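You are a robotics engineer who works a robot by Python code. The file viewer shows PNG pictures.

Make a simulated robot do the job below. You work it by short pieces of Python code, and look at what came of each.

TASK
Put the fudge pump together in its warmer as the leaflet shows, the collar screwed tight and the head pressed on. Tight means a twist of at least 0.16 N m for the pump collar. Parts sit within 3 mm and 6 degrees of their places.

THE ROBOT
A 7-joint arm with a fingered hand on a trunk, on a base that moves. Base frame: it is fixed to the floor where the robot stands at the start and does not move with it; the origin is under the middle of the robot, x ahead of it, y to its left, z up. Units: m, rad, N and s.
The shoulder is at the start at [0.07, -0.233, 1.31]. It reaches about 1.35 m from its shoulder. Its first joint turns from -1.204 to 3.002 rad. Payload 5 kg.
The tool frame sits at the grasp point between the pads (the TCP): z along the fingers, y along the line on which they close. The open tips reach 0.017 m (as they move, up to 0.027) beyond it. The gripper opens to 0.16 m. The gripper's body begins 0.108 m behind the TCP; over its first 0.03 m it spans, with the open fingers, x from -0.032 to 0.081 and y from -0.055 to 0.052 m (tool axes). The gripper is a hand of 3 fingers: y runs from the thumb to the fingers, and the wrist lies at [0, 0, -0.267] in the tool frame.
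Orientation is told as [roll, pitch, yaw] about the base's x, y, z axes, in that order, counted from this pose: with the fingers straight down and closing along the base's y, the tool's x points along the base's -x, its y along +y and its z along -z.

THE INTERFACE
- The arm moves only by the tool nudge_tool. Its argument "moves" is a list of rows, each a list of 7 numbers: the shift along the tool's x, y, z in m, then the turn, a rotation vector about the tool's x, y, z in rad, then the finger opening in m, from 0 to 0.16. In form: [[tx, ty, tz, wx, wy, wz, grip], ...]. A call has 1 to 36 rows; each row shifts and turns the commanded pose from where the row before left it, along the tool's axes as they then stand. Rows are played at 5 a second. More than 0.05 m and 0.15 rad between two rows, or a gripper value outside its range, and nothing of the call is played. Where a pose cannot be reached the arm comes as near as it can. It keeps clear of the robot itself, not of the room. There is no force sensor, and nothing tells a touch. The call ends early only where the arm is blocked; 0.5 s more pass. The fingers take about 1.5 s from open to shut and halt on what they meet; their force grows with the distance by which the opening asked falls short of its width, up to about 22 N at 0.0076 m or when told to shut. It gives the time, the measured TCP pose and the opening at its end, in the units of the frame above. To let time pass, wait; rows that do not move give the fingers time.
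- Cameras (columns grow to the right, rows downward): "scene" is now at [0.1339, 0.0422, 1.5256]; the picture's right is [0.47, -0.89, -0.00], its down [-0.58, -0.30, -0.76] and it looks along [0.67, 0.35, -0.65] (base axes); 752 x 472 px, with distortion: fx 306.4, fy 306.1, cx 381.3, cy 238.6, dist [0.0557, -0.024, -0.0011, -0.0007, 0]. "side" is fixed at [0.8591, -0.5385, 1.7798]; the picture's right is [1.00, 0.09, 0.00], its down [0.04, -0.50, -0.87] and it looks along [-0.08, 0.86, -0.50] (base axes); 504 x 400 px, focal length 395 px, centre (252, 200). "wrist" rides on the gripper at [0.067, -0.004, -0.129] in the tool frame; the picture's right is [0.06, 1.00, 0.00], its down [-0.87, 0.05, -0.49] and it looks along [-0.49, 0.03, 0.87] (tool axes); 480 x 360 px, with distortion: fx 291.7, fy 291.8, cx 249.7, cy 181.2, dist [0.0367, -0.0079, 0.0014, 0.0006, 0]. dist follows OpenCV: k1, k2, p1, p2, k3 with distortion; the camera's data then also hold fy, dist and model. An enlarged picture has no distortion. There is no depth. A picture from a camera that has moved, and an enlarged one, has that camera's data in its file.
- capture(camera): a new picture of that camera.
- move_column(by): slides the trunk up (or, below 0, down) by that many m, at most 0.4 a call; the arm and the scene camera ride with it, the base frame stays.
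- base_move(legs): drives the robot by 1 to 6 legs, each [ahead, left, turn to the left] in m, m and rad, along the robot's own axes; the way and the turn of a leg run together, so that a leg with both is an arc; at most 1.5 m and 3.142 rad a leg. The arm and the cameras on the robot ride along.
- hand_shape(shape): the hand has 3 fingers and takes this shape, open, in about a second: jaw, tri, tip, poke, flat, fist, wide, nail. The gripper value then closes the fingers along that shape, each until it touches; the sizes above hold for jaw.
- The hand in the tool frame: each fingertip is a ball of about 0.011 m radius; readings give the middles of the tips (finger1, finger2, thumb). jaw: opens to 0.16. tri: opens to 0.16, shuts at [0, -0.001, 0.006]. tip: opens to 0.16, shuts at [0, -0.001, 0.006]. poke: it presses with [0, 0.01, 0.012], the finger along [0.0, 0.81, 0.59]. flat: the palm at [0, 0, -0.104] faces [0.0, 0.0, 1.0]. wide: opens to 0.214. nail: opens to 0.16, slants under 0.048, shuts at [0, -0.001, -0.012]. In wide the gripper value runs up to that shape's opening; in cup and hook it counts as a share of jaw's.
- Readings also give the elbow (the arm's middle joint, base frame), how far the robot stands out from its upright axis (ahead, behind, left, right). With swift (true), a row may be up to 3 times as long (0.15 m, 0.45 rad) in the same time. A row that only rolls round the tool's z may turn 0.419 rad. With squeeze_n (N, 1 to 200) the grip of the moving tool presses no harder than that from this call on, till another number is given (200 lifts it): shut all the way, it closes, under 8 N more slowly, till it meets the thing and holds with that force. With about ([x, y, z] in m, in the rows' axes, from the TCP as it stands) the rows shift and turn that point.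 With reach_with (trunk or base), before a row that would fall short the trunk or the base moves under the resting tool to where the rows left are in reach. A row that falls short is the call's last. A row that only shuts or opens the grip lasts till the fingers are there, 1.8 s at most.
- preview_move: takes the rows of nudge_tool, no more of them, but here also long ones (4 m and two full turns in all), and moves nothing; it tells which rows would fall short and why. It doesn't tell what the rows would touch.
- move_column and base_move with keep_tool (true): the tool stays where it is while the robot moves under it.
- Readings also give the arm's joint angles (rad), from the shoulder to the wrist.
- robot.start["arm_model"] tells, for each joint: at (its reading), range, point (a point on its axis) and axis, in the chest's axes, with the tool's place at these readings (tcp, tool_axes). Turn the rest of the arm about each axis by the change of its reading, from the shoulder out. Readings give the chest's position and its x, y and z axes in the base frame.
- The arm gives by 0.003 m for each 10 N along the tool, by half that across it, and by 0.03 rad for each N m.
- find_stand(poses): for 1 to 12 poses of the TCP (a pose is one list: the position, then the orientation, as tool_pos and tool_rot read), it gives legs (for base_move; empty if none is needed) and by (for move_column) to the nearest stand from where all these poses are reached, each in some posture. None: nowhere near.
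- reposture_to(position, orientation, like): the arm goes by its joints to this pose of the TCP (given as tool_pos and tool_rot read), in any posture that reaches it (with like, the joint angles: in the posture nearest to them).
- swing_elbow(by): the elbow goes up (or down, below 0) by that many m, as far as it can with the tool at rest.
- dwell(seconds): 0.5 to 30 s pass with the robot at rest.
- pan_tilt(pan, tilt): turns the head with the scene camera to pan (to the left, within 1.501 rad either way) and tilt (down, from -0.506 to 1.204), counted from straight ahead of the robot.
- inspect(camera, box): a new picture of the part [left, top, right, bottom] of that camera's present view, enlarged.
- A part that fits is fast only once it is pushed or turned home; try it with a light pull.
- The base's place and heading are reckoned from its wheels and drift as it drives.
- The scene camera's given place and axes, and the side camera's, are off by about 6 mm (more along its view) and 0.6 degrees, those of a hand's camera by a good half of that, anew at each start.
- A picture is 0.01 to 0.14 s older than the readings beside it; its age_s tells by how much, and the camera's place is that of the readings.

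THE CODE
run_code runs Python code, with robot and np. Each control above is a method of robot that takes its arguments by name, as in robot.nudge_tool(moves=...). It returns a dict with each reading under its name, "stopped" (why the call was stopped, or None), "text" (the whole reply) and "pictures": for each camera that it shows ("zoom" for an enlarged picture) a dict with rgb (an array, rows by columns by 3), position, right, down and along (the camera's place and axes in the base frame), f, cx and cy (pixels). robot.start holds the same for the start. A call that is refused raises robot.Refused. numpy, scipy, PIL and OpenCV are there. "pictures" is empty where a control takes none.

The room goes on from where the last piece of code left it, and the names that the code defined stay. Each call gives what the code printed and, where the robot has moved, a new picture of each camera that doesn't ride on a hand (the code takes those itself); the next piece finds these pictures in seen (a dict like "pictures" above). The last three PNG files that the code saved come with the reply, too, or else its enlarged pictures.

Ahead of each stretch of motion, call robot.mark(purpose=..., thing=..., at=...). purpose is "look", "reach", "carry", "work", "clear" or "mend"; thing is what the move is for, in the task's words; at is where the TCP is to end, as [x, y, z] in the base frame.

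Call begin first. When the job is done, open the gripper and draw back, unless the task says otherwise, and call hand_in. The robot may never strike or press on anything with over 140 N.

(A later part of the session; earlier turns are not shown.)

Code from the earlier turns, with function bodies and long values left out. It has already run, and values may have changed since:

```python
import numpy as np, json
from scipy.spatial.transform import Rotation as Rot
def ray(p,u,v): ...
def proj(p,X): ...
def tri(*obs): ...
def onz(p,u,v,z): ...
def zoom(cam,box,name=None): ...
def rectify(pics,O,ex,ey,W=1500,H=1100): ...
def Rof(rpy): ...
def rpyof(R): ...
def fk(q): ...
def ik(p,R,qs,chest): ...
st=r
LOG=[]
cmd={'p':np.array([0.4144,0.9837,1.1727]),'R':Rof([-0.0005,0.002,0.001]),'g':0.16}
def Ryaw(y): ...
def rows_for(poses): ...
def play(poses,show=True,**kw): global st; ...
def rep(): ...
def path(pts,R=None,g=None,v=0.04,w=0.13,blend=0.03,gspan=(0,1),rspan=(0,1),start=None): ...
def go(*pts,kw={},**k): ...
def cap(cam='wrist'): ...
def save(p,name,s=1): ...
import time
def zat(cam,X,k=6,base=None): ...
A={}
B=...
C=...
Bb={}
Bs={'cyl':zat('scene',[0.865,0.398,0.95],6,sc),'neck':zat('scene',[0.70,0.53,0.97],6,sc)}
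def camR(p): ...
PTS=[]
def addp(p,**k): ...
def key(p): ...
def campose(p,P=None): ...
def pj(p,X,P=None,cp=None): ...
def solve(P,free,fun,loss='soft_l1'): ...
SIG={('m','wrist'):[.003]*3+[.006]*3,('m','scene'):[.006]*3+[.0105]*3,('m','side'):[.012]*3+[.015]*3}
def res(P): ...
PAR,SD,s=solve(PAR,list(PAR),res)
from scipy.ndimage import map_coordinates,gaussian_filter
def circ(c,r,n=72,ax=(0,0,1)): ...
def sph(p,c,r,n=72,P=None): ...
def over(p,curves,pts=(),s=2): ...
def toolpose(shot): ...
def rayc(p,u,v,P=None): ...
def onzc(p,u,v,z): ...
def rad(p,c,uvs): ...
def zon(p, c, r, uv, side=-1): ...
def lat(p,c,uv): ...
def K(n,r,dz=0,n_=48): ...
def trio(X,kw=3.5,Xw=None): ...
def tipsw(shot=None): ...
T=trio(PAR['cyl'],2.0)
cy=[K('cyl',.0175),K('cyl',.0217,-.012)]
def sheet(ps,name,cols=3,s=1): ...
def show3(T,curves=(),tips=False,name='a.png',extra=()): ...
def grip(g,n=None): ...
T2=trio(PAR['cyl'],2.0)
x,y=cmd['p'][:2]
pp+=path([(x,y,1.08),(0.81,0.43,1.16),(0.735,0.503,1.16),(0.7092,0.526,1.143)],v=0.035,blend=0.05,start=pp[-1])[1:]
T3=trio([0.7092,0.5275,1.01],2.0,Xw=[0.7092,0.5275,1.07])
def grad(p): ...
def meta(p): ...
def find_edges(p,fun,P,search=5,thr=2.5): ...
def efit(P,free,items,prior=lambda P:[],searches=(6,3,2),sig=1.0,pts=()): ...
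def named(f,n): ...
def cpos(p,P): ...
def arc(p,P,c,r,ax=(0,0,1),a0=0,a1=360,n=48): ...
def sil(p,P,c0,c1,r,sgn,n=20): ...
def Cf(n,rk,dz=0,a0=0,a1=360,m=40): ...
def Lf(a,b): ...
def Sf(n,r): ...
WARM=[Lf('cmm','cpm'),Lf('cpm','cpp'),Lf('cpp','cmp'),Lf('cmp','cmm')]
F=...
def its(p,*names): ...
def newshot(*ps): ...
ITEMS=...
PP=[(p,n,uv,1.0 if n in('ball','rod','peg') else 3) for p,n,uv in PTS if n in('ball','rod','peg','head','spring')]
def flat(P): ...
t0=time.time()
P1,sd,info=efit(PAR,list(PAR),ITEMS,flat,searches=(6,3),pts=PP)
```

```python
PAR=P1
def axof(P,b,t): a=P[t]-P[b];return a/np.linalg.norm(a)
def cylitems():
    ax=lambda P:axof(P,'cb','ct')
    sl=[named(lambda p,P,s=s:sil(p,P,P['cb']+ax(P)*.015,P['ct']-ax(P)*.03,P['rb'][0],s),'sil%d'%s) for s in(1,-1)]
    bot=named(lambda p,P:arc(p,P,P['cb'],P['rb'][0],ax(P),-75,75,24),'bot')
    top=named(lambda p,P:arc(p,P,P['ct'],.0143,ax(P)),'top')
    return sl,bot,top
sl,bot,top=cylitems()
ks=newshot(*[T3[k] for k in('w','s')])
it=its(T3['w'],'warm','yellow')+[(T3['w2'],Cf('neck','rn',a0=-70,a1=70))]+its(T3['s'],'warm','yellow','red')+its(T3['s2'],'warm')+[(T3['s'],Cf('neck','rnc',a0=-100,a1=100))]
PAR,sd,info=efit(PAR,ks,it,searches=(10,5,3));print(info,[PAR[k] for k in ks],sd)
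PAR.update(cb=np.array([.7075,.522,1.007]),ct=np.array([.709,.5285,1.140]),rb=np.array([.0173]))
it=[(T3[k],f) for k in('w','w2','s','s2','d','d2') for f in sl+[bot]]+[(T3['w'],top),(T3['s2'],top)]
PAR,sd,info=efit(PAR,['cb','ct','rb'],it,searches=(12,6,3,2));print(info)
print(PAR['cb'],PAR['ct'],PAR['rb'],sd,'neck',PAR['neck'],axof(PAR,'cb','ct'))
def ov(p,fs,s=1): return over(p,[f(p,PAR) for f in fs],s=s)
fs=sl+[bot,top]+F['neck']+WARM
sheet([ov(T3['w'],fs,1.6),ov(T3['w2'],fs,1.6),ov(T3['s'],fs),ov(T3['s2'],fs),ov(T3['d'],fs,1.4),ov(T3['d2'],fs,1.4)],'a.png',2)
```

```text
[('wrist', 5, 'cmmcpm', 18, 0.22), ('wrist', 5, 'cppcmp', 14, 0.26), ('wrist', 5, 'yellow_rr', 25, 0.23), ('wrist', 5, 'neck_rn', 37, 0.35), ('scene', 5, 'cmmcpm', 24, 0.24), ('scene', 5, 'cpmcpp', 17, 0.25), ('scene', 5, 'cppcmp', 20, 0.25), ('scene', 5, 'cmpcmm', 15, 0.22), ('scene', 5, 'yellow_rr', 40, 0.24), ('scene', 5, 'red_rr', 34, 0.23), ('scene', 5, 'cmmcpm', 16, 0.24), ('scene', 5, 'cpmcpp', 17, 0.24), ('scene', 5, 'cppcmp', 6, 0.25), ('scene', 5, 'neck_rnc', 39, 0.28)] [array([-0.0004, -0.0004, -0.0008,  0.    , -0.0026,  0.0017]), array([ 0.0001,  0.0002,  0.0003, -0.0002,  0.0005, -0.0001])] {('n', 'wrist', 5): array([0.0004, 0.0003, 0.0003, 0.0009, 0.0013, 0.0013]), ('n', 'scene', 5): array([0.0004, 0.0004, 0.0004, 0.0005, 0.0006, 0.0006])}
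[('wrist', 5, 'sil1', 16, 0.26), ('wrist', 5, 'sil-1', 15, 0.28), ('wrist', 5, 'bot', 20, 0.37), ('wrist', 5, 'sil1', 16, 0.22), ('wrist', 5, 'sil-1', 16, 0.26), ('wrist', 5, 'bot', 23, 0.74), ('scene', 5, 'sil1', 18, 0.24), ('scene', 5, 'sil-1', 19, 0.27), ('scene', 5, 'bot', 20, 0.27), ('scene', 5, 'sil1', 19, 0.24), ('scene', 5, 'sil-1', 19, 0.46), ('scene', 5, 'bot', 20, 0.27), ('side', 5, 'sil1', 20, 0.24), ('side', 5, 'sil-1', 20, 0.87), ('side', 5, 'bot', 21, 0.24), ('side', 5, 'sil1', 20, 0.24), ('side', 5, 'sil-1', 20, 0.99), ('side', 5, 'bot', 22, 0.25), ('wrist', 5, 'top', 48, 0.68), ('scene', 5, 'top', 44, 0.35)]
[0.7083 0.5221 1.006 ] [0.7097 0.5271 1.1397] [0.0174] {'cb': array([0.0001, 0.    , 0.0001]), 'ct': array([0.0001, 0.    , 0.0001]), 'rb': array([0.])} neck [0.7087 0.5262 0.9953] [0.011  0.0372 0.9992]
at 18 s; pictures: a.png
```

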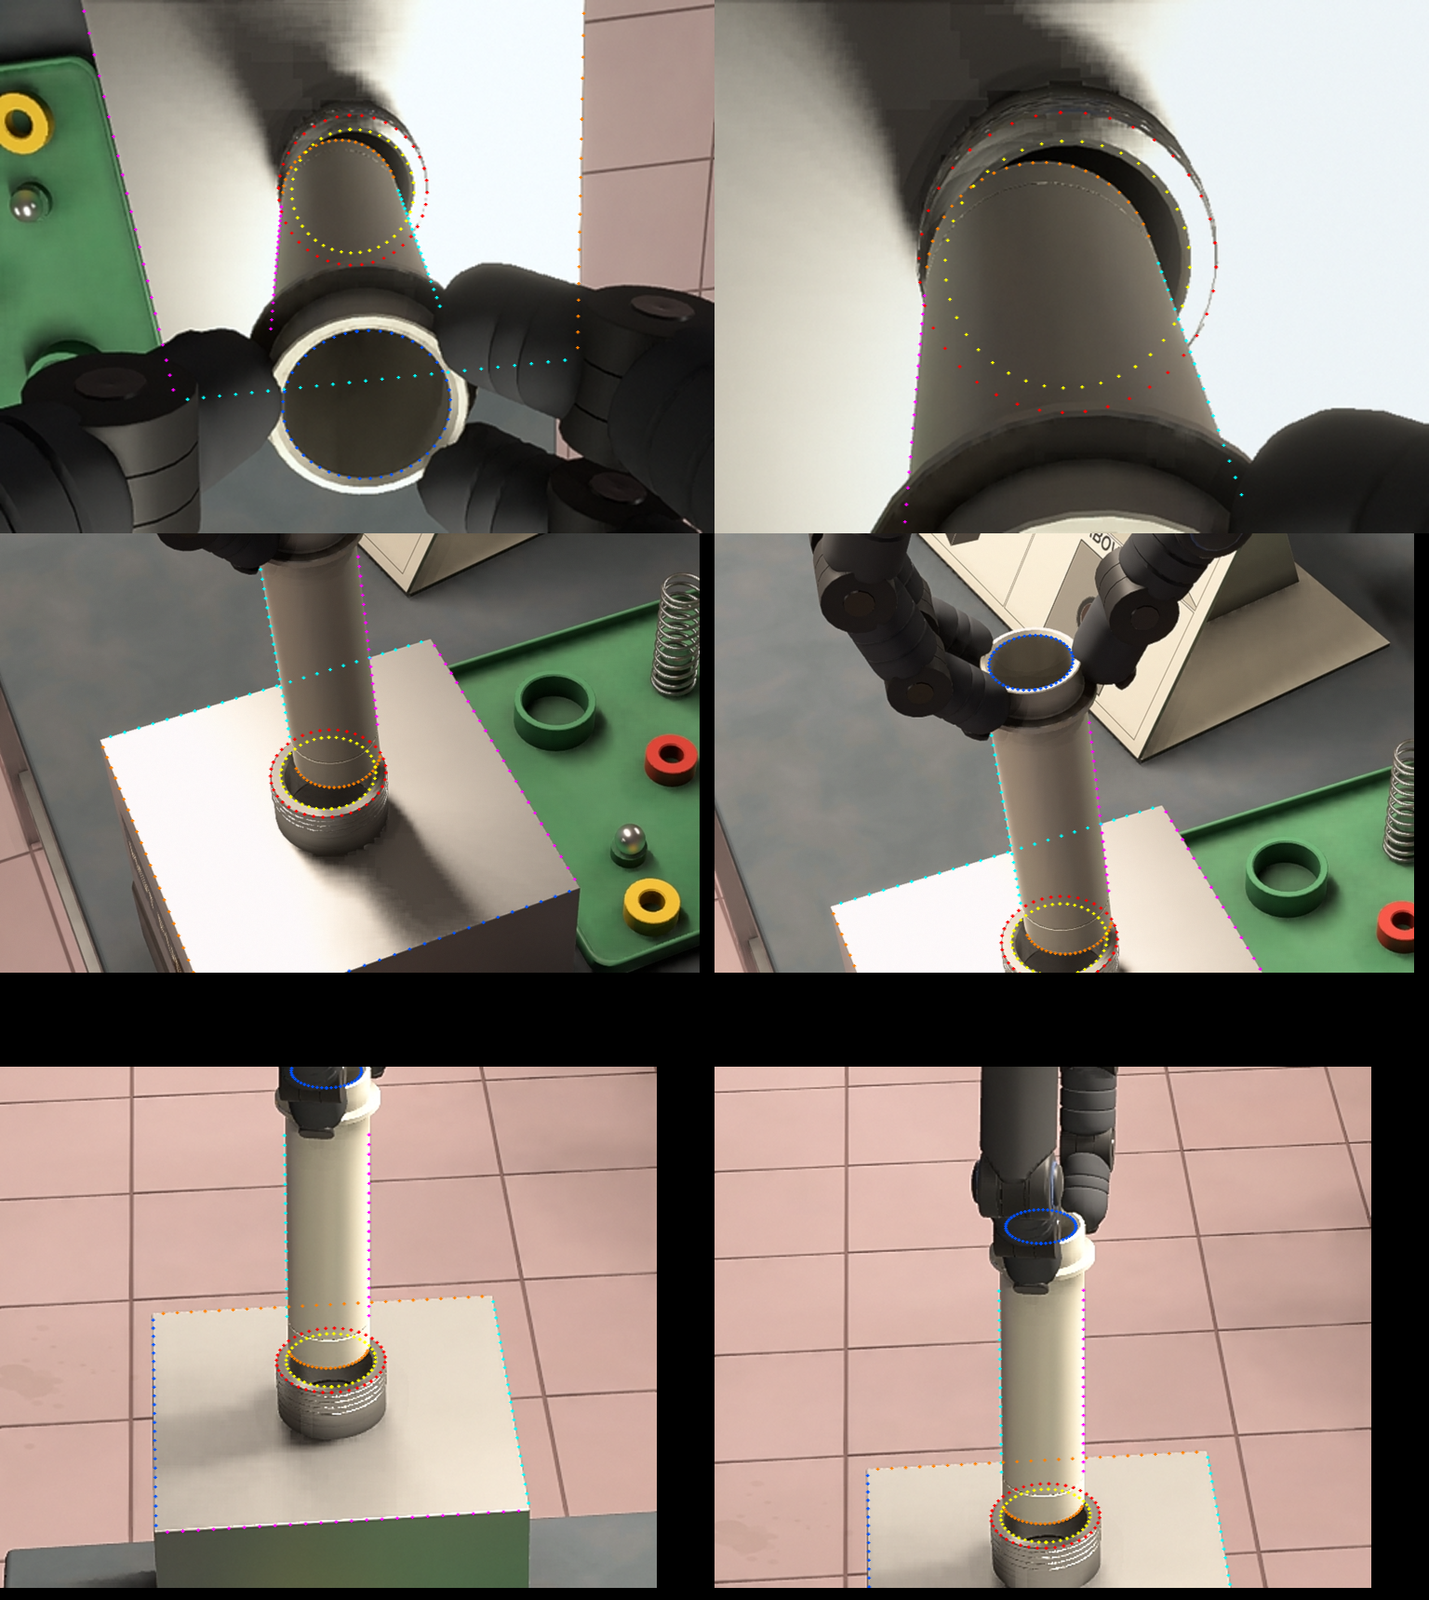

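```python
def align(pt,ax,target,tax=(0,0,1),yaw=0):
    """commanded pose that takes held point pt to target and held axis ax to tax"""
    tcp=np.array(st['tool_pos']);c=np.cross(ax,tax);Rc=Rot.from_rotvec(c/np.linalg.norm(c)*np.arcsin(np.linalg.norm(c))).as_matrix() if np.linalg.norm(c)>1e-9 else np.eye(3)
    Rc=Rot.from_rotvec([0,0,yaw]).as_matrix()@Rc
    d=np.array(target)-(tcp+Rc@(pt-tcp));return cmd['p']+d,Rc@cmd['R']
p,R=align(PAR['cb'],axof(PAR,'cb','ct'),PAR['neck']+[0,0,0.004]);print(p,rpyof(R))
go(p,R=R,v=0.004)
def fitcyl():
    global PAR,T3
    zc=PAR['cb'][2]
    T3=trio([0.7092,0.5275,1.01],2.0,Xw=[0.7092,0.5275,(PAR['ct'][2]+1.0)/2]);T3['s2']=zat('scene',[0.7092,0.5275,PAR['ct'][2]-.04],6)
    ks=newshot(T3['w'],T3['s'])
    it=its(T3['w'],'warm','yellow')+[(T3['w'],Cf('neck','rn',a0=-70,a1=70))]+its(T3['s'],'warm','yellow','red')+its(T3['s2'],'warm')+[(T3['s'],Cf('neck','rnc',a0=-100,a1=100))]
    PAR,sd,info=efit(PAR,ks,it,searches=(10,5,3))
    it=[(T3[k],f) for k in('w','s','s2','d') for f in sl+[bot]]+[(T3['w'],top),(T3['s2'],top)]
    PAR,sd,info=efit(PAR,['cb','ct'],it,searches=(10,5,3,2));print(info)
    print(PAR['cb'],PAR['ct'],'off mm',(PAR['cb']-PAR['neck'])*1e3,axof(PAR,'cb','ct'))
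    sheet([ov(T3['w'],fs,1.6),ov(T3['d'],fs,1.4),ov(T3['s'],fs),ov(T3['s2'],fs)],'a.png',2)
PAR['cb']=PAR['neck']+[0,0,.004];PAR['ct']=PAR['cb']+[0,0,.1338]
fitcyl()
```

```text
[0.7081 0.525  1.1363] [ 0.0372 -0.011  -0.0002]
t 19.0 pos [0.7088, 0.5234, 1.1379] err mm [ 0.7 -1.6  1.6] rot [0.037, -0.011, 0.003] rerr [-0.0002  0.      0.0032] w 0.0261
  tips [[0.0152, 0.024, 0.006], [-0.0146, 0.0248, 0.0063], [0.0, -0.0225, 0.0036]] q [2.272, 0.534, -1.99, 2.218, -1.143, 0.436, 1.662] elbow [0.5855, 0.1138, 1.6206]
[('wrist', 6, 'sil1', 7, 1.64), ('wrist', 6, 'sil-1', 12, 1.62), ('wrist', 6, 'bot', 21, 0.68), ('scene', 6, 'sil1', 18, 0.44), ('scene', 6, 'sil-1', 19, 0.41), ('scene', 6, 'bot', 22, 0.25), ('scene', 6, 'sil1', 20, 0.59), ('scene', 6, 'sil-1', 19, 0.59), ('scene', 6, 'bot', 23, 0.3), ('side', 6, 'sil1', 20, 0.38), ('side', 6, 'sil-1', 20, 0.23), ('side', 6, 'bot', 23, 0.38), ('wrist', 6, 'top', 20, 0.65), ('scene', 6, 'top', 43, 0.19)]
[0.7078 0.5272 0.9999] [0.7083 0.5271 1.1334] off mm [-0.8761  0.9626  4.562 ] [ 0.0035 -0.0009  1.    ]
at 19 s; pictures: scene, side, a.png
```

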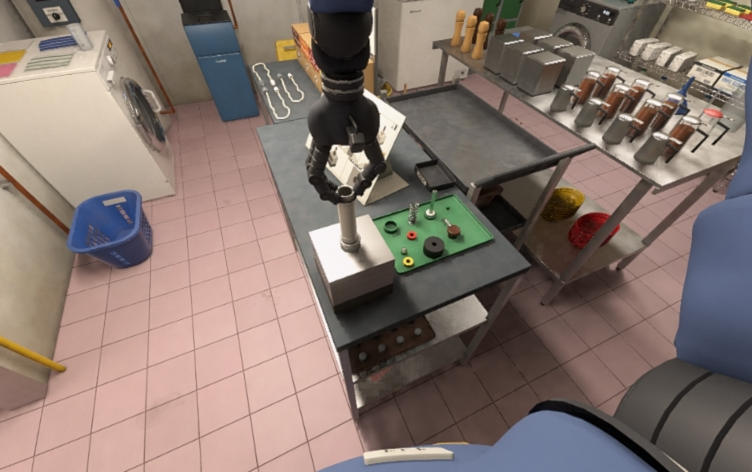

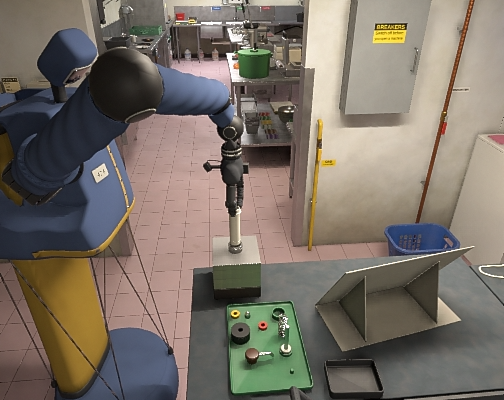

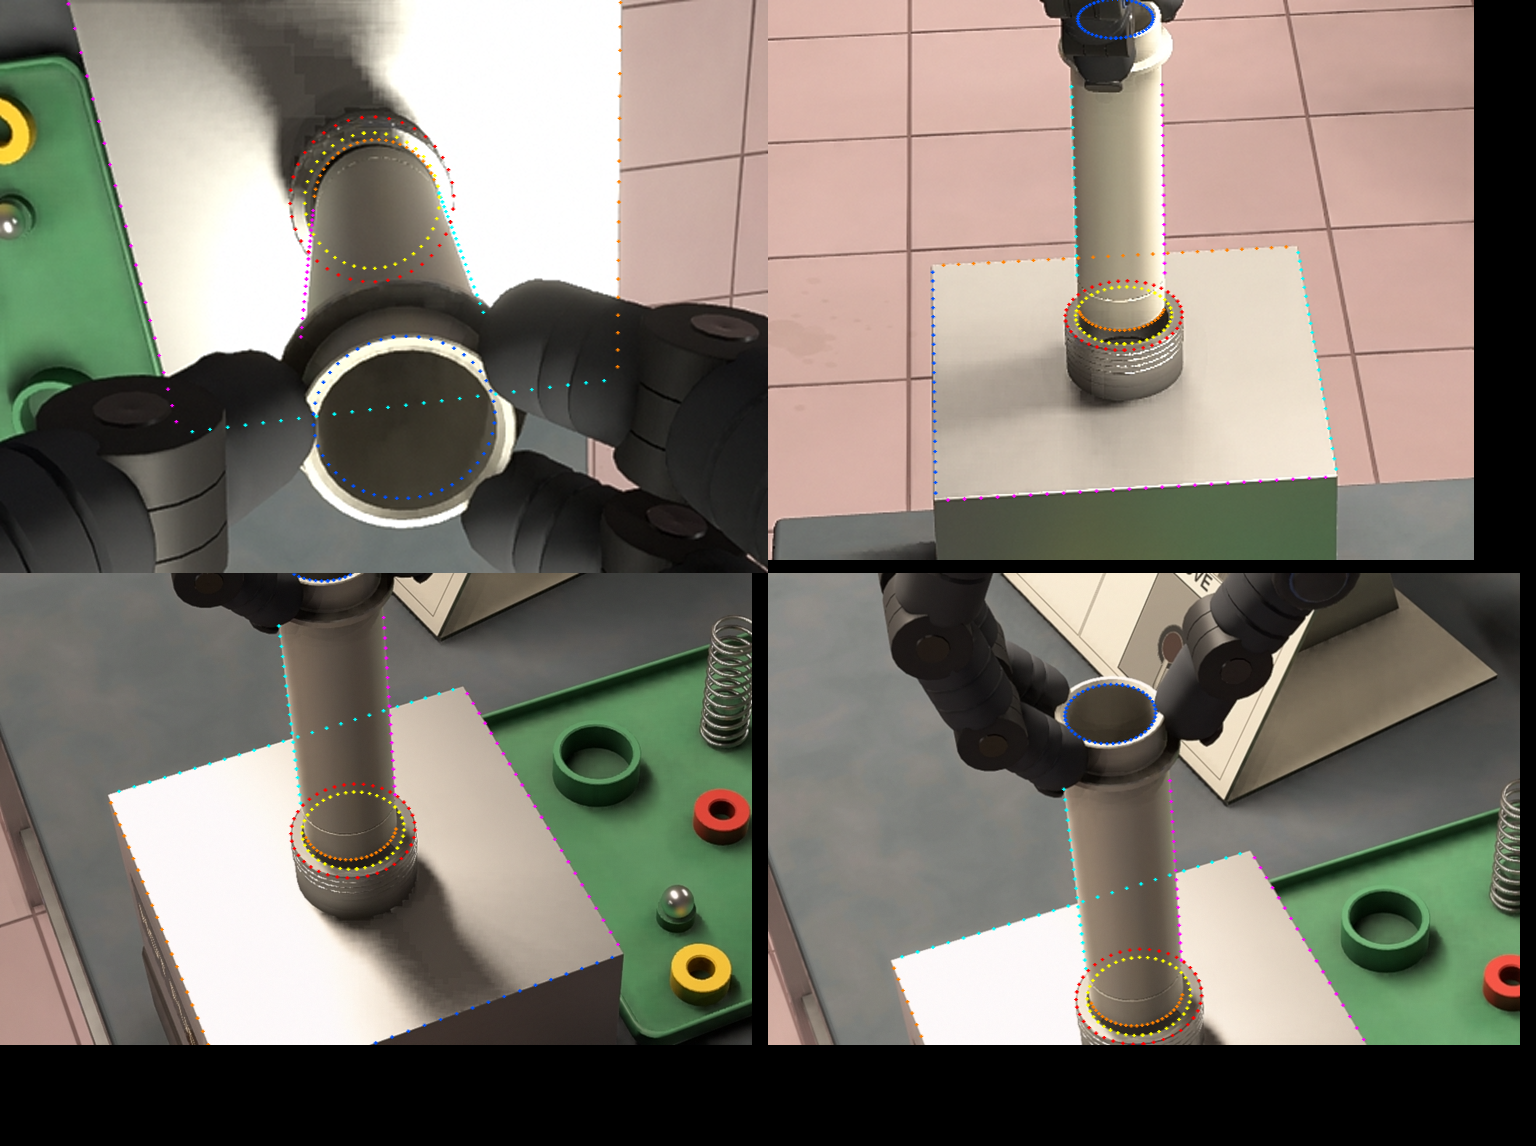

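```python
ks=newshot(T3['w'],T3['s'])
stat=its(T3['w'],'warm','yellow')+[(T3['w'],Cf('neck','rn',a0=-70,a1=70))]+its(T3['s'],'warm','yellow','red')+its(T3['s2'],'warm')+[(T3['s'],Cf('neck','rnc',a0=-100,a1=100))]
it=[(T3[k],f) for k in('s','s2','d') for f in sl+[bot]]+[(T3['s2'],top)]
PAR,sd,info=efit(PAR,['cb','ct'],it,searches=(3,2));print((PAR['cb']-PAR['neck'])*1e3,axof(PAR,'cb','ct'))
off=PAR['cb']-PAR['neck']
p0=cmd['p']-[off[0]*.9,off[1]*.9,0]
robot.mark(purpose='carry',thing='pump cylinder',at=[0.709,0.524,1.012])
play([(p0+[0,0,-dz],cmd['R'],0.0) for dz in (0.001,0.003,0.005,0.008,0.012,0.018,0.024)])
PAR['cb']=PAR['neck']+[0,0,-.0195];PAR['ct']=PAR['cb']+[0,0,.1338]
T3=trio([0.7092,0.5275,1.04],2.0,Xw=[0.7092,0.5275,1.06])
sheet([ov(T3['w'],fs,1.6),ov(T3['d'],fs,1.4),ov(T3['s'],fs)],'a.png',2)
```

```text
[-1.107   0.9846  4.6853] [ 0.0046 -0.001   1.    ]
t 20.8 pos [0.7085, 0.5231, 1.1128] err mm [-0.6 -1.   0.5] rot [0.037, -0.01, 0.003] rerr [-0.0002  0.001   0.0032] w 0.0261
  tips [[0.0152, 0.024, 0.006], [-0.0146, 0.0248, 0.0063], [0.0, -0.0225, 0.0036]] q [2.244, 0.529, -2.011, 2.225, -1.124, 0.393, 1.669] elbow [0.5949, 0.1133, 1.6096]
at 21 s; pictures: scene, side, a.png
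```

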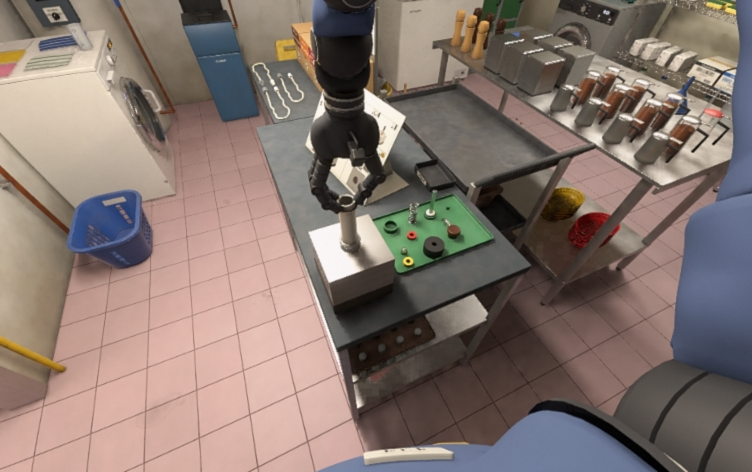

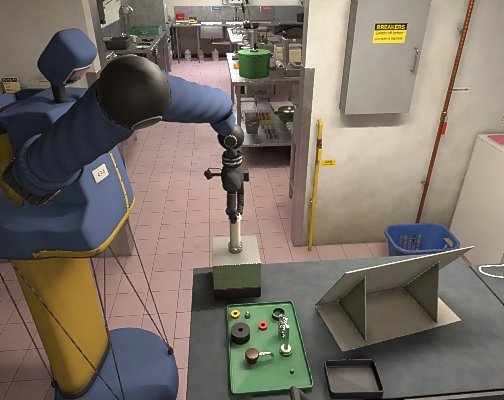

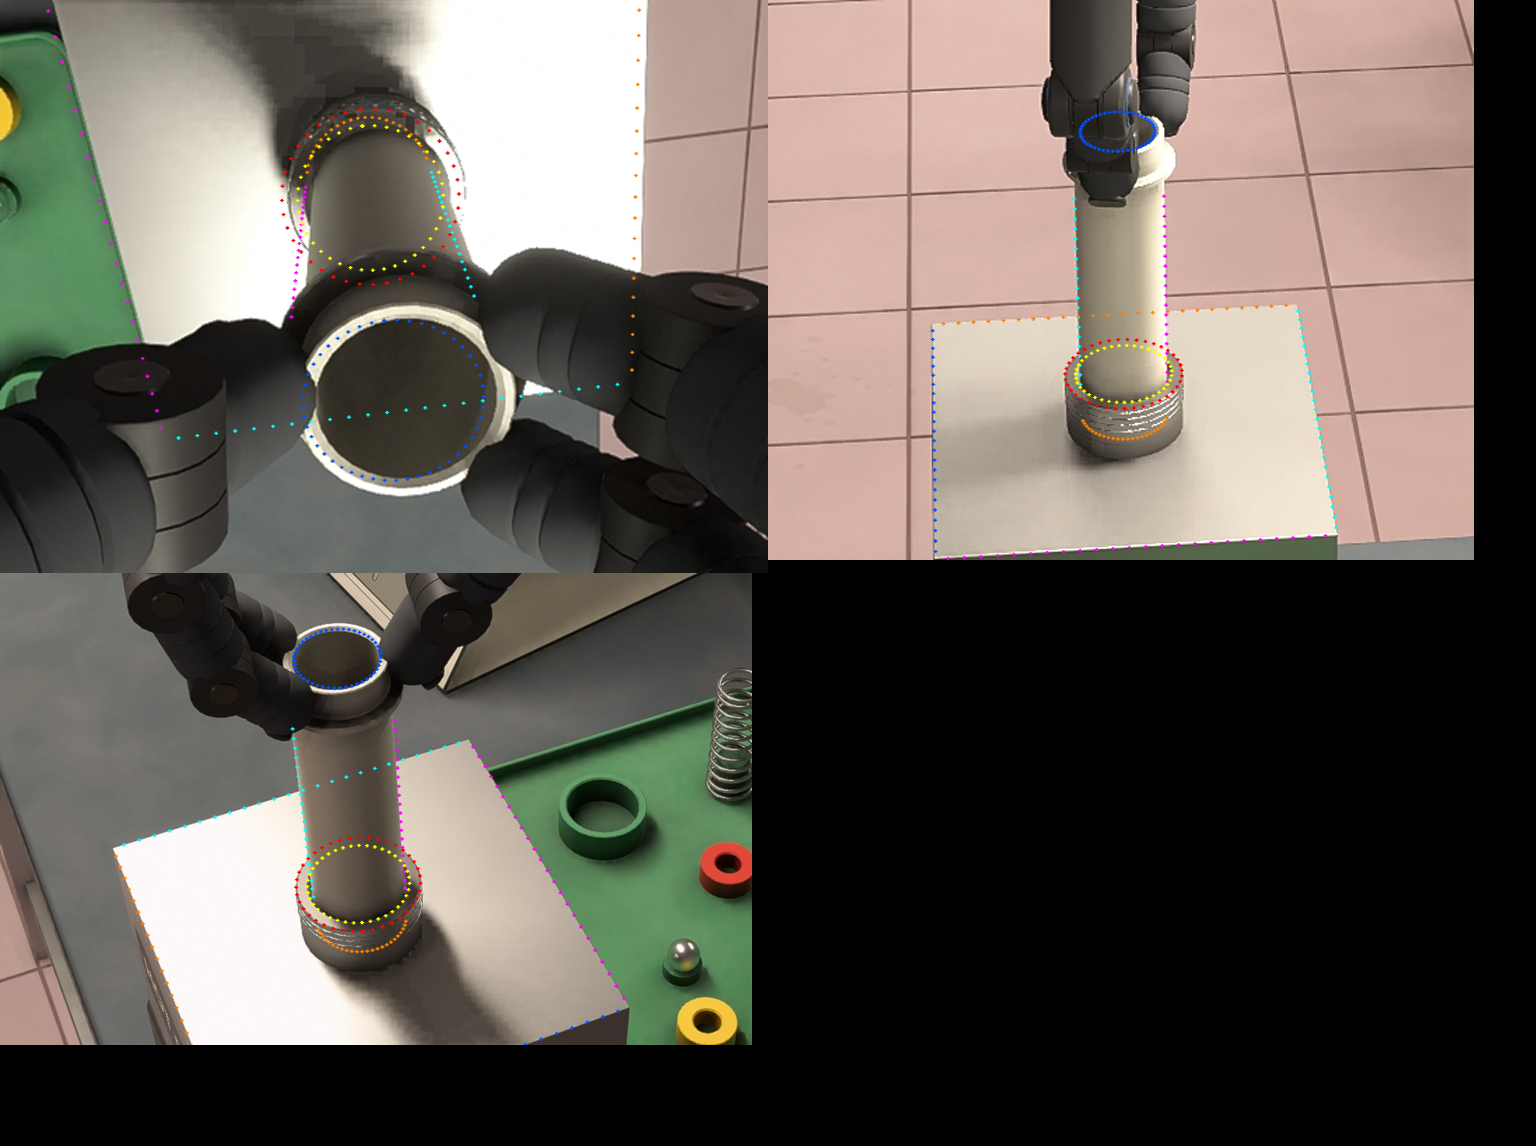

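```python
p0=cmd['p'].copy()
play([(p0+[0,0,-dz],cmd['R'],0.0) for dz in (0.005,0.015,0.03,0.045,0.06,0.074,0.085,0.092,0.096,0.098,0.099)])
PAR['ct']=PAR['neck']+[0,0,.0153]
T4=trio([0.7087,0.5262,1.005],3.0)
fs2=[top,Cf('ct',.0217,-.0123),Cf('ct',.0217,-.0153)]
sheet([over(T4['w'],[],s=1.6),over(T4['d'],[],s=3)[300:900,400:1100],ov(T4['s'],fs2),over(T4['s'],[],s=3)[400:1000,750:1500]],'a.png',2)
```

```text
t 23.3 pos [0.7093, 0.5226, 1.0148] err mm [ 0.2 -1.5  1.5] rot [0.037, -0.01, 0.003] rerr [-0.0002  0.001   0.0032] w 0.026
  tips [[0.0152, 0.024, 0.006], [-0.0153, 0.0244, 0.0061], [0.0002, -0.0237, 0.005]] q [2.108, 0.504, -2.082, 2.238, -1.07, 0.209, 1.674] elbow [0.6363, 0.1269, 1.555]
at 23 s; pictures: scene, side, a.png
```

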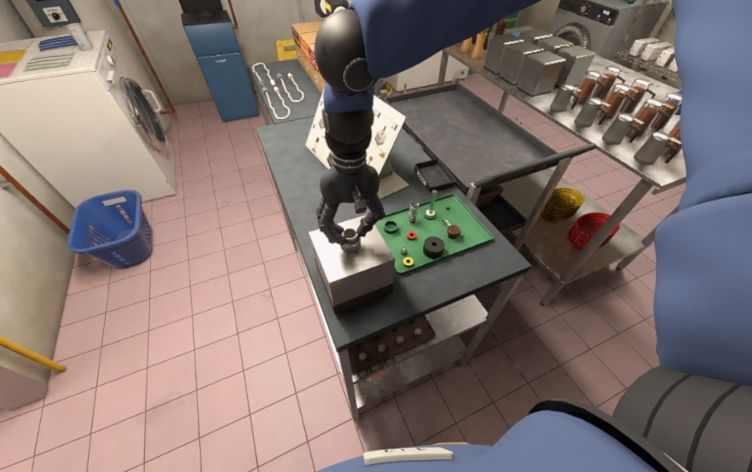

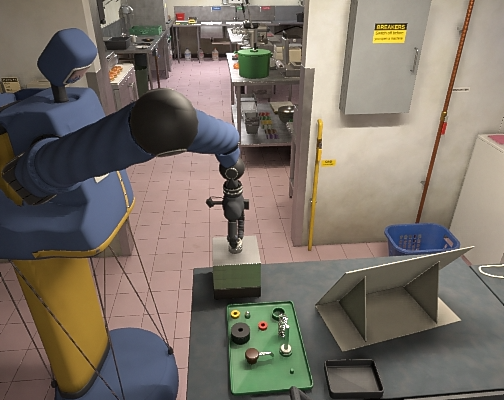

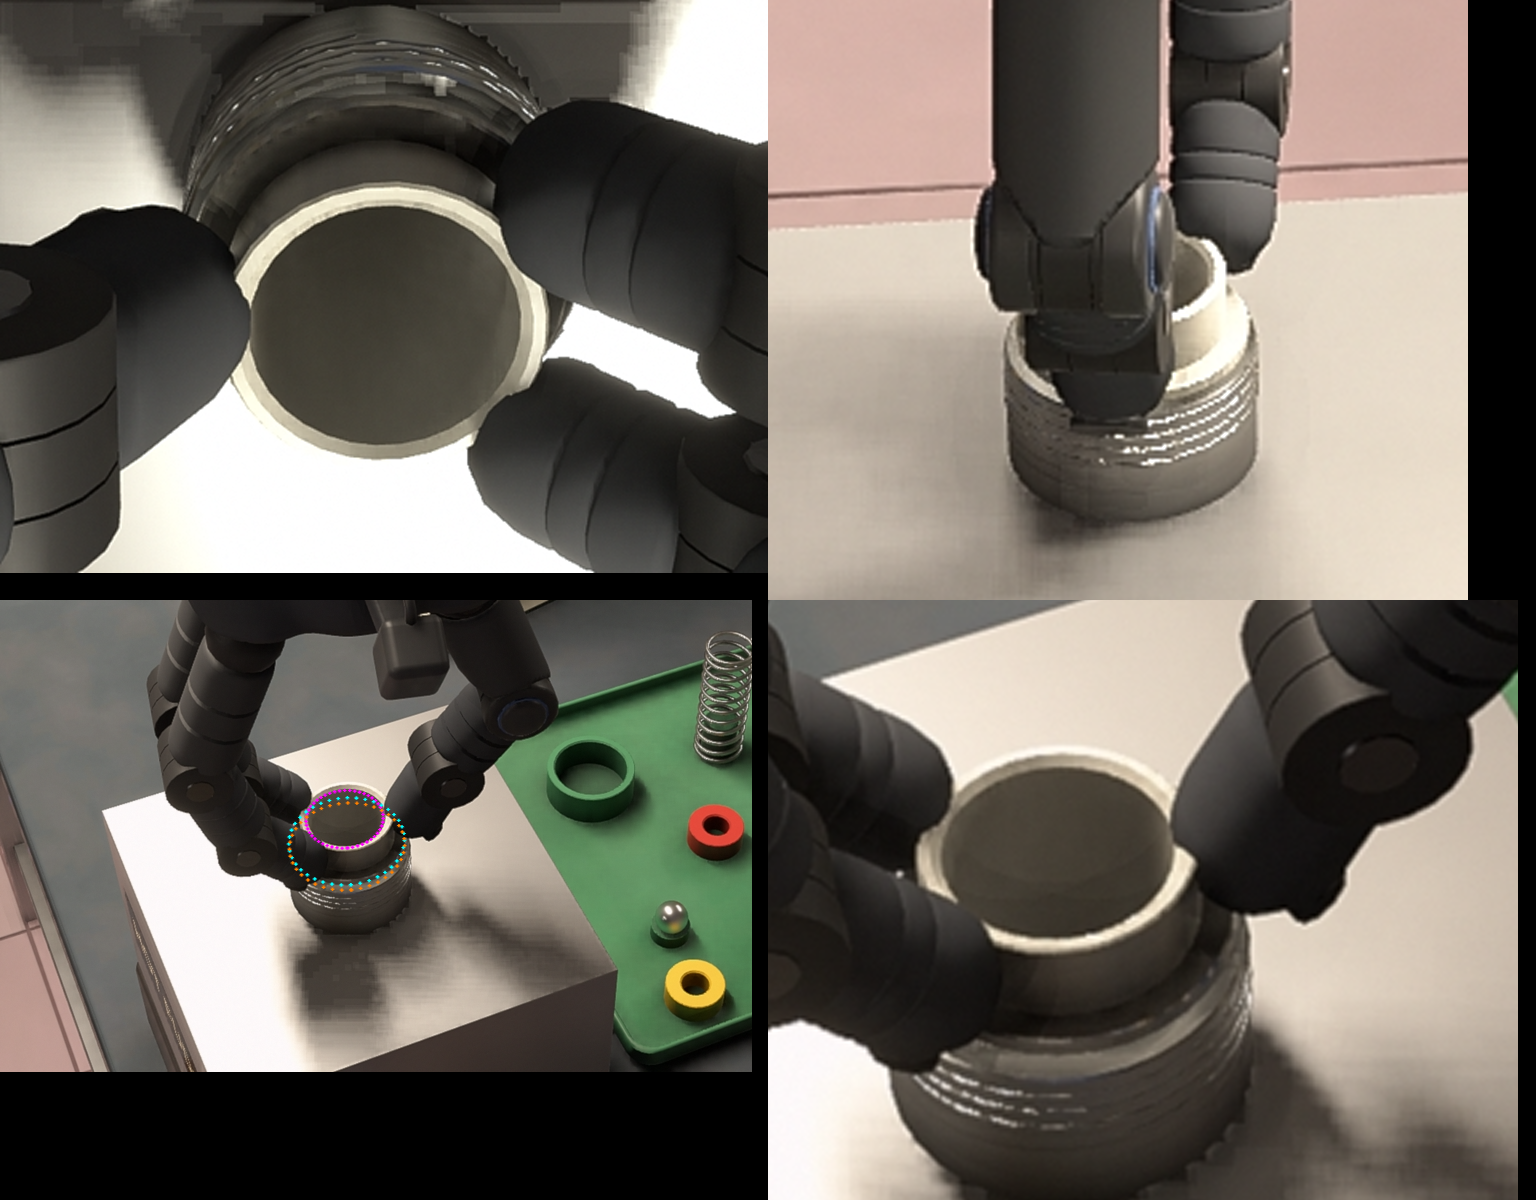

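```python
tp,tR=toolpose(len(LOG))
def ontoolx(p,u,v,x):
    o,d=rayc(p,u,v);o=tR.T@(o-tp);d=tR.T@d;return o+d*(x-o[0])/d[0]
for n,uv,x in [('f1 pip',(201,192),.027),('f1 dip',(248,257),.027),('f1 out',(167,180),.02),('f2 out',(148,95),-.015),('th pip',(523,114),.014),('th dip',(455,188),.013),('th out',(557,110),.005),('th nail',(432,237),0),('f1 nail',(300,288),.015),('cam l',(374,40),.07),('cam r',(447,60),.07),('cam bot',(412,98),.08)]:
    print(n,ontoolx(T4['s'],*uv,x))
h1=zat('side',tp+[0,0,.11],4);h2=zat('scene',tp+[0,0,.12],3.5)
sheet([over(h1,[tp+tR@np.array([x,0,z]) for x in(-.05,0,.05,.1) for z in (0,-.05,-.1,-.15,-.2)],s=1.6),h2],'a.png',2)
```

```text
f1 pip [ 0.027   0.0556 -0.0503]
f1 dip [ 0.027   0.0422 -0.0134]
f1 out [ 0.02    0.0659 -0.051 ]
f2 out [-0.015   0.0675 -0.0572]
th pip [ 0.014  -0.0588 -0.0519]
th dip [ 0.013  -0.0354 -0.0173]
th out [ 0.005  -0.0742 -0.0419]
th nail [-0.     -0.0303  0.0235]
f1 nail [0.015  0.0233 0.0231]
cam l [ 0.07    0.0042 -0.15  ]
cam r [ 0.07   -0.0172 -0.1383]
cam bot [ 0.08   -0.0047 -0.1349]
at 23 s; pictures: a.png
```

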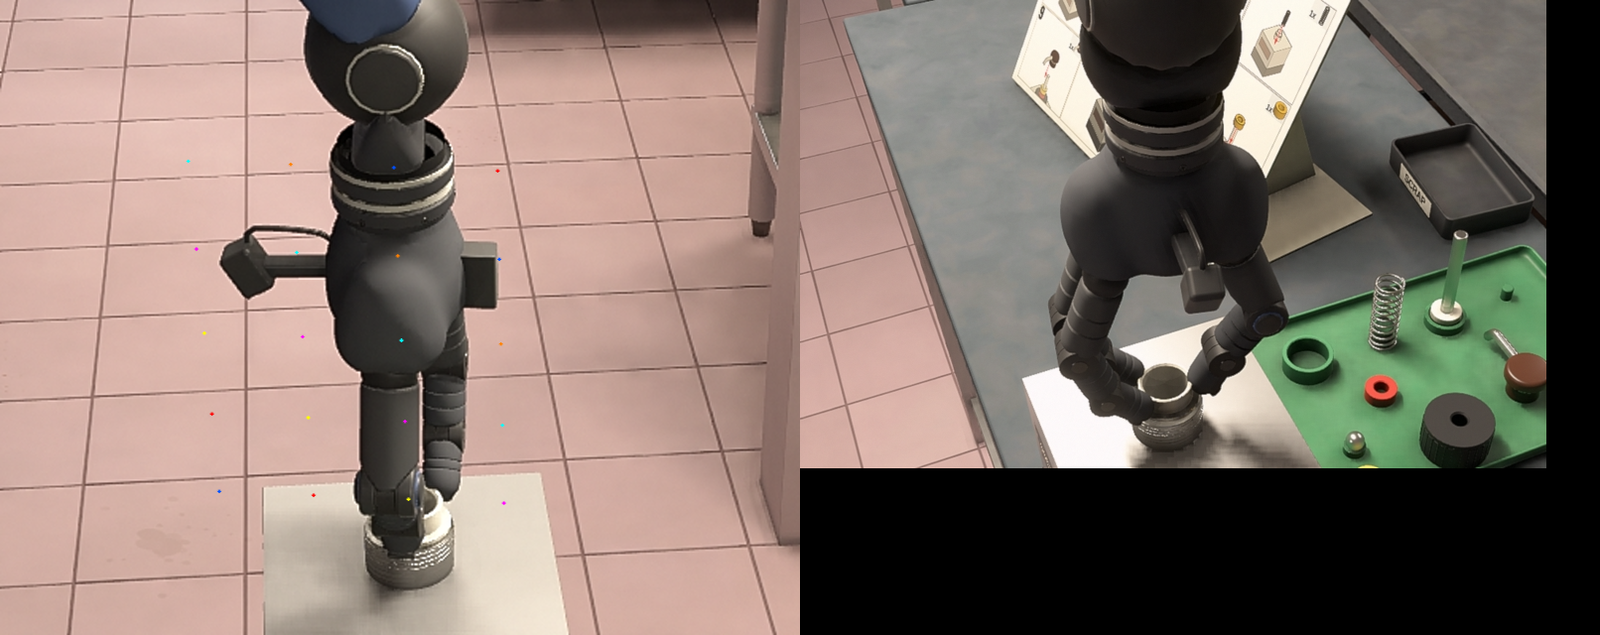

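```python
BIAS=np.array([0.0,-0.0014,0.001])
def tcp_for(X,R,hold): return np.array(X)-R@np.array(hold)-BIAS
robot.mark(purpose='clear',thing='pump cylinder',at=[0.709,0.524,1.05])
play([(cmd['p'].copy(),cmd['R'].copy(),0.045)],show=False)
Rb=Ryaw(-0.25)
pb=tcp_for(PAR['ball']+[0,0,0.001],Rb,[0,0.0032,0.0055]);print(pb)
robot.mark(purpose='reach',thing='ball',at=pb.tolist())
x,y,z=cmd['p']
go((x,y,1.06),(pb[0],pb[1]-0.006,1.04),(pb[0],pb[1],pb[2]+0.035),R=Rb,g=0.03,v=0.035,blend=0.035,gspan=(0.25,0.7),rspan=(0.1,0.7))
T5=trio(PAR['ball']+[0,0,.01],2.2)
cv=[sph(T5['w'],PAR['ball'],.008,36),circ(PAR['yellow'],.0139)]
show3(T5,cv,True,extra=[zat('scene',PAR['neck'],6)])
```

```text
[0.7634 0.3668 0.8429]
t 27.5 pos [0.7614, 0.3663, 0.8779] err mm [-2.  -0.5  0. ] rot [-0.001, 0.0, -0.247] rerr [-0.001   0.0002  0.003 ] w 0.0296
  tips [[0.0146, 0.0251, 0.0066], [-0.0149, 0.0263, 0.0068], [0.0003, -0.0271, 0.0055]] q [1.918, 0.723, -2.215, 2.105, -1.094, 0.019, 1.553] elbow [0.6121, 0.0198, 1.4388]
at 28 s; pictures: scene, side, a.png
```

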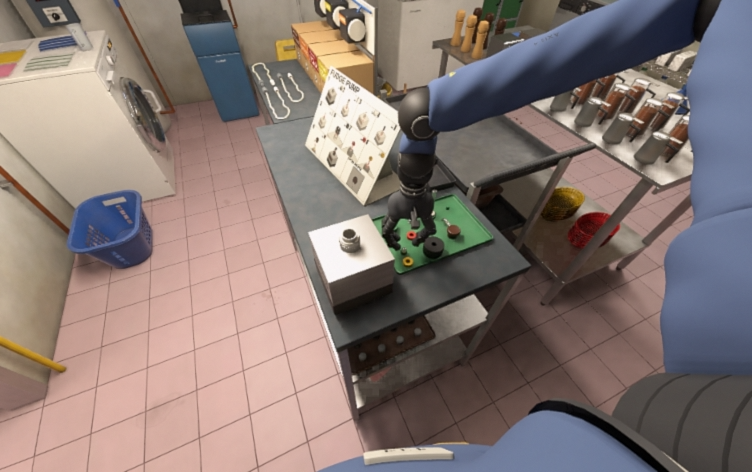

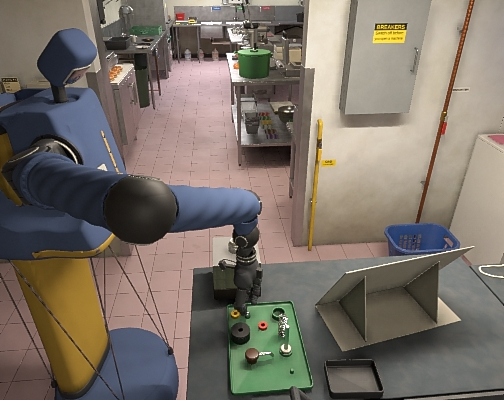

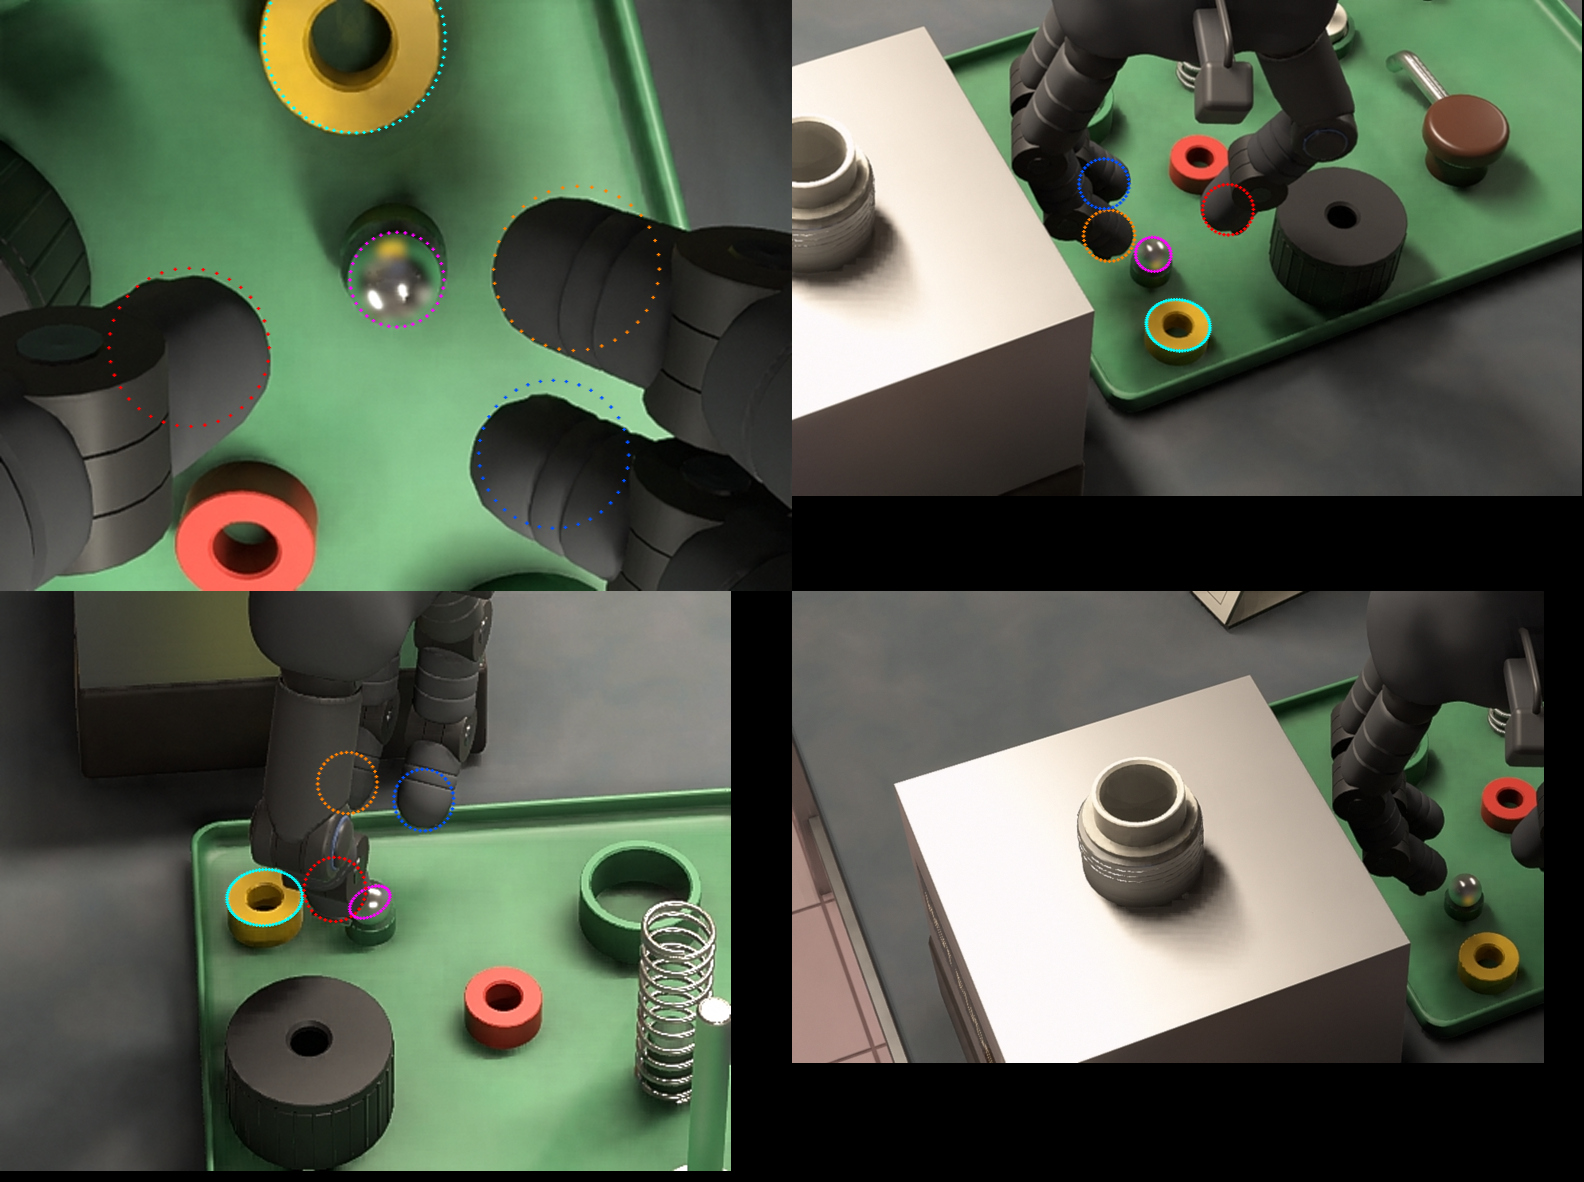

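```python
WS=[A['neck'],Bb['cyl'],T['w'],T2['w'],T3['w'],T4['w'],T5['w']]
Hs=[];Ht=[]
for p in WS:
    tp,tR=toolpose(p['shot']);Hs.append(tR.T@camR(p));Ht.append(tR.T@(p['position']-tp))
HRn=Rot.from_matrix(np.array(Hs)).mean().as_matrix();print(HRn,np.mean(Ht,0),np.std(Ht,0),Rot.from_matrix(np.array([h@HRn.T for h in Hs])).as_rotvec().std(0))
m=PAR[('m','wrist')];HR=HRn@Rot.from_rotvec(m[3:]).as_matrix();HT=np.array([.067,-.004,-.129])+HRn@m[:3];print('HT',HT)
def tview(p):
    """the same wrist picture, its camera given in the tool frame"""
    q={k:v for k,v in p.items()};q.update(cam='tool',shot=0,position=HT.copy(),right=HR[:,0],down=HR[:,1],along=HR[:,2]);return q
for Tk in (T2,T3,T4):
    q=tview(Tk['w']);Q=dict(PAR);Q['h']=np.array([0,.0035,.004])
    Q,sd,info=efit(Q,['h'],[(q,named(lambda p,P:arc(p,P,P['h'],.0143,(0,0,1)),'t'))],searches=(12,6,3));print(Q['h'],sd,info)
    o,d=HT,Q['h']-HT;print('  at z=.0042',o+d*(.0042-o[2])/d[2])
q=tview(T5['w']);tp,tR=toolpose(T5['w']['shot'])
for n,f in [('ball',Sf('h',.008)),('yellow',Cf('h',.0139)),('red',Cf('h',.0139))]:
    Q=dict(PAR);Q['h']=tR.T@(PAR[n]-tp);z=Q['h'][2];h0=Q['h'].copy()
    Q,sd,info=efit(Q,['h'],[(q,f)],prior=lambda P:[(P['h'][2:]-z)/.0002],searches=(10,5,3));print(n,h0,Q['h'],'tool at',PAR[n]-tR@Q['h'],info)
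print(cmd['p'],tp)
```

```text
[[ 0.0626 -0.8692 -0.4905]
 [ 0.998   0.0542  0.0315]
 [-0.0008 -0.4915  0.8709]] [ 0.0674 -0.005  -0.1301] [0.0008 0.0007 0.0011] [0.0013 0.0011 0.0018]
HT [ 0.0669 -0.004  -0.127 ]
[-0.0004  0.0047  0.0043] {'h': array([0.0002, 0.0001, 0.0004])} [('tool', 0, 't', 48, 0.29)]
  at z=.0042 [-0.0003  0.0047  0.0042]
[-0.0009  0.0047  0.0052] {'h': array([0.0002, 0.0001, 0.0004])} [('tool', 0, 't', 48, 0.34)]
  at z=.0042 [-0.0004  0.0046  0.0042]
[-0.0008  0.0043  0.0049] {'h': array([0.0001, 0.    , 0.0003])} [('tool', 0, 't', 48, 0.57)]
  at z=.0042 [-0.0004  0.0043  0.0042]
ball [-0.0021  0.0028  0.0405] [-0.0013  0.0041  0.0406] tool at [0.7619 0.3648 0.878 ] [('tool', 0, 'h', 26, 0.48)]
yellow [ 0.036  -0.0063  0.0417] [ 0.0366 -0.0053  0.0418] tool at [0.7617 0.3652 0.878 ] [('tool', 0, 'h_0.0139', 22, 0.4)]
red [-0.0619 -0.0224  0.0419] [-0.0606 -0.0209  0.042 ] tool at [0.7623 0.3645 0.878 ] [('tool', 0, 'h_0.0139', 28, 0.42)]
[0.7634 0.3668 0.8779] [0.7614 0.3663 0.8779]
at 28 s; pictures: none, as the robot has not moved
```

```python
HT=HT+[0.0004,-0.0004,0]
p1=cmd['p']+cmd['R']@np.array([-0.0011,0.0002,0.0338])
robot.mark(purpose='reach',thing='ball',at=p1.tolist())
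play(path([p1],g=0.022,v=0.014),show=True)
grip(0.0,6)
T6=trio(PAR['ball']+[0,0,.005],3)
show3(T6,[sph(T6['w'],PAR['ball'],.008,36)],False)
```

```text
t 28.9 pos [0.7641, 0.3685, 0.8466] err mm [-0.4  1.8  2.5] rot [-0.001, 0.0, -0.247] rerr [-0.001   0.0002  0.003 ] w 0.0241
  tips [[0.0153, 0.0221, 0.0057], [-0.0155, 0.0206, 0.0058], [0.0005, -0.0226, 0.0042]] q [1.827, 0.733, -2.169, 2.073, -1.112, -0.035, 1.525] elbow [0.6184, 0.017, 1.3998]
t 30.2 pos [0.7643, 0.3688, 0.8462] err mm [-0.2  2.1  2.1] rot [-0.001, 0.0, -0.247] rerr [-0.001   0.0002  0.003 ] w 0.0071
  tips [[0.0146, 0.0128, 0.0055], [-0.0147, 0.0091, 0.0059], [0.0002, -0.0169, 0.0046]] q [1.826, 0.733, -2.169, 2.072, -1.11, -0.037, 1.524] elbow [0.6193, 0.0184, 1.4016]
at 30 s; pictures: scene, side, a.png
```

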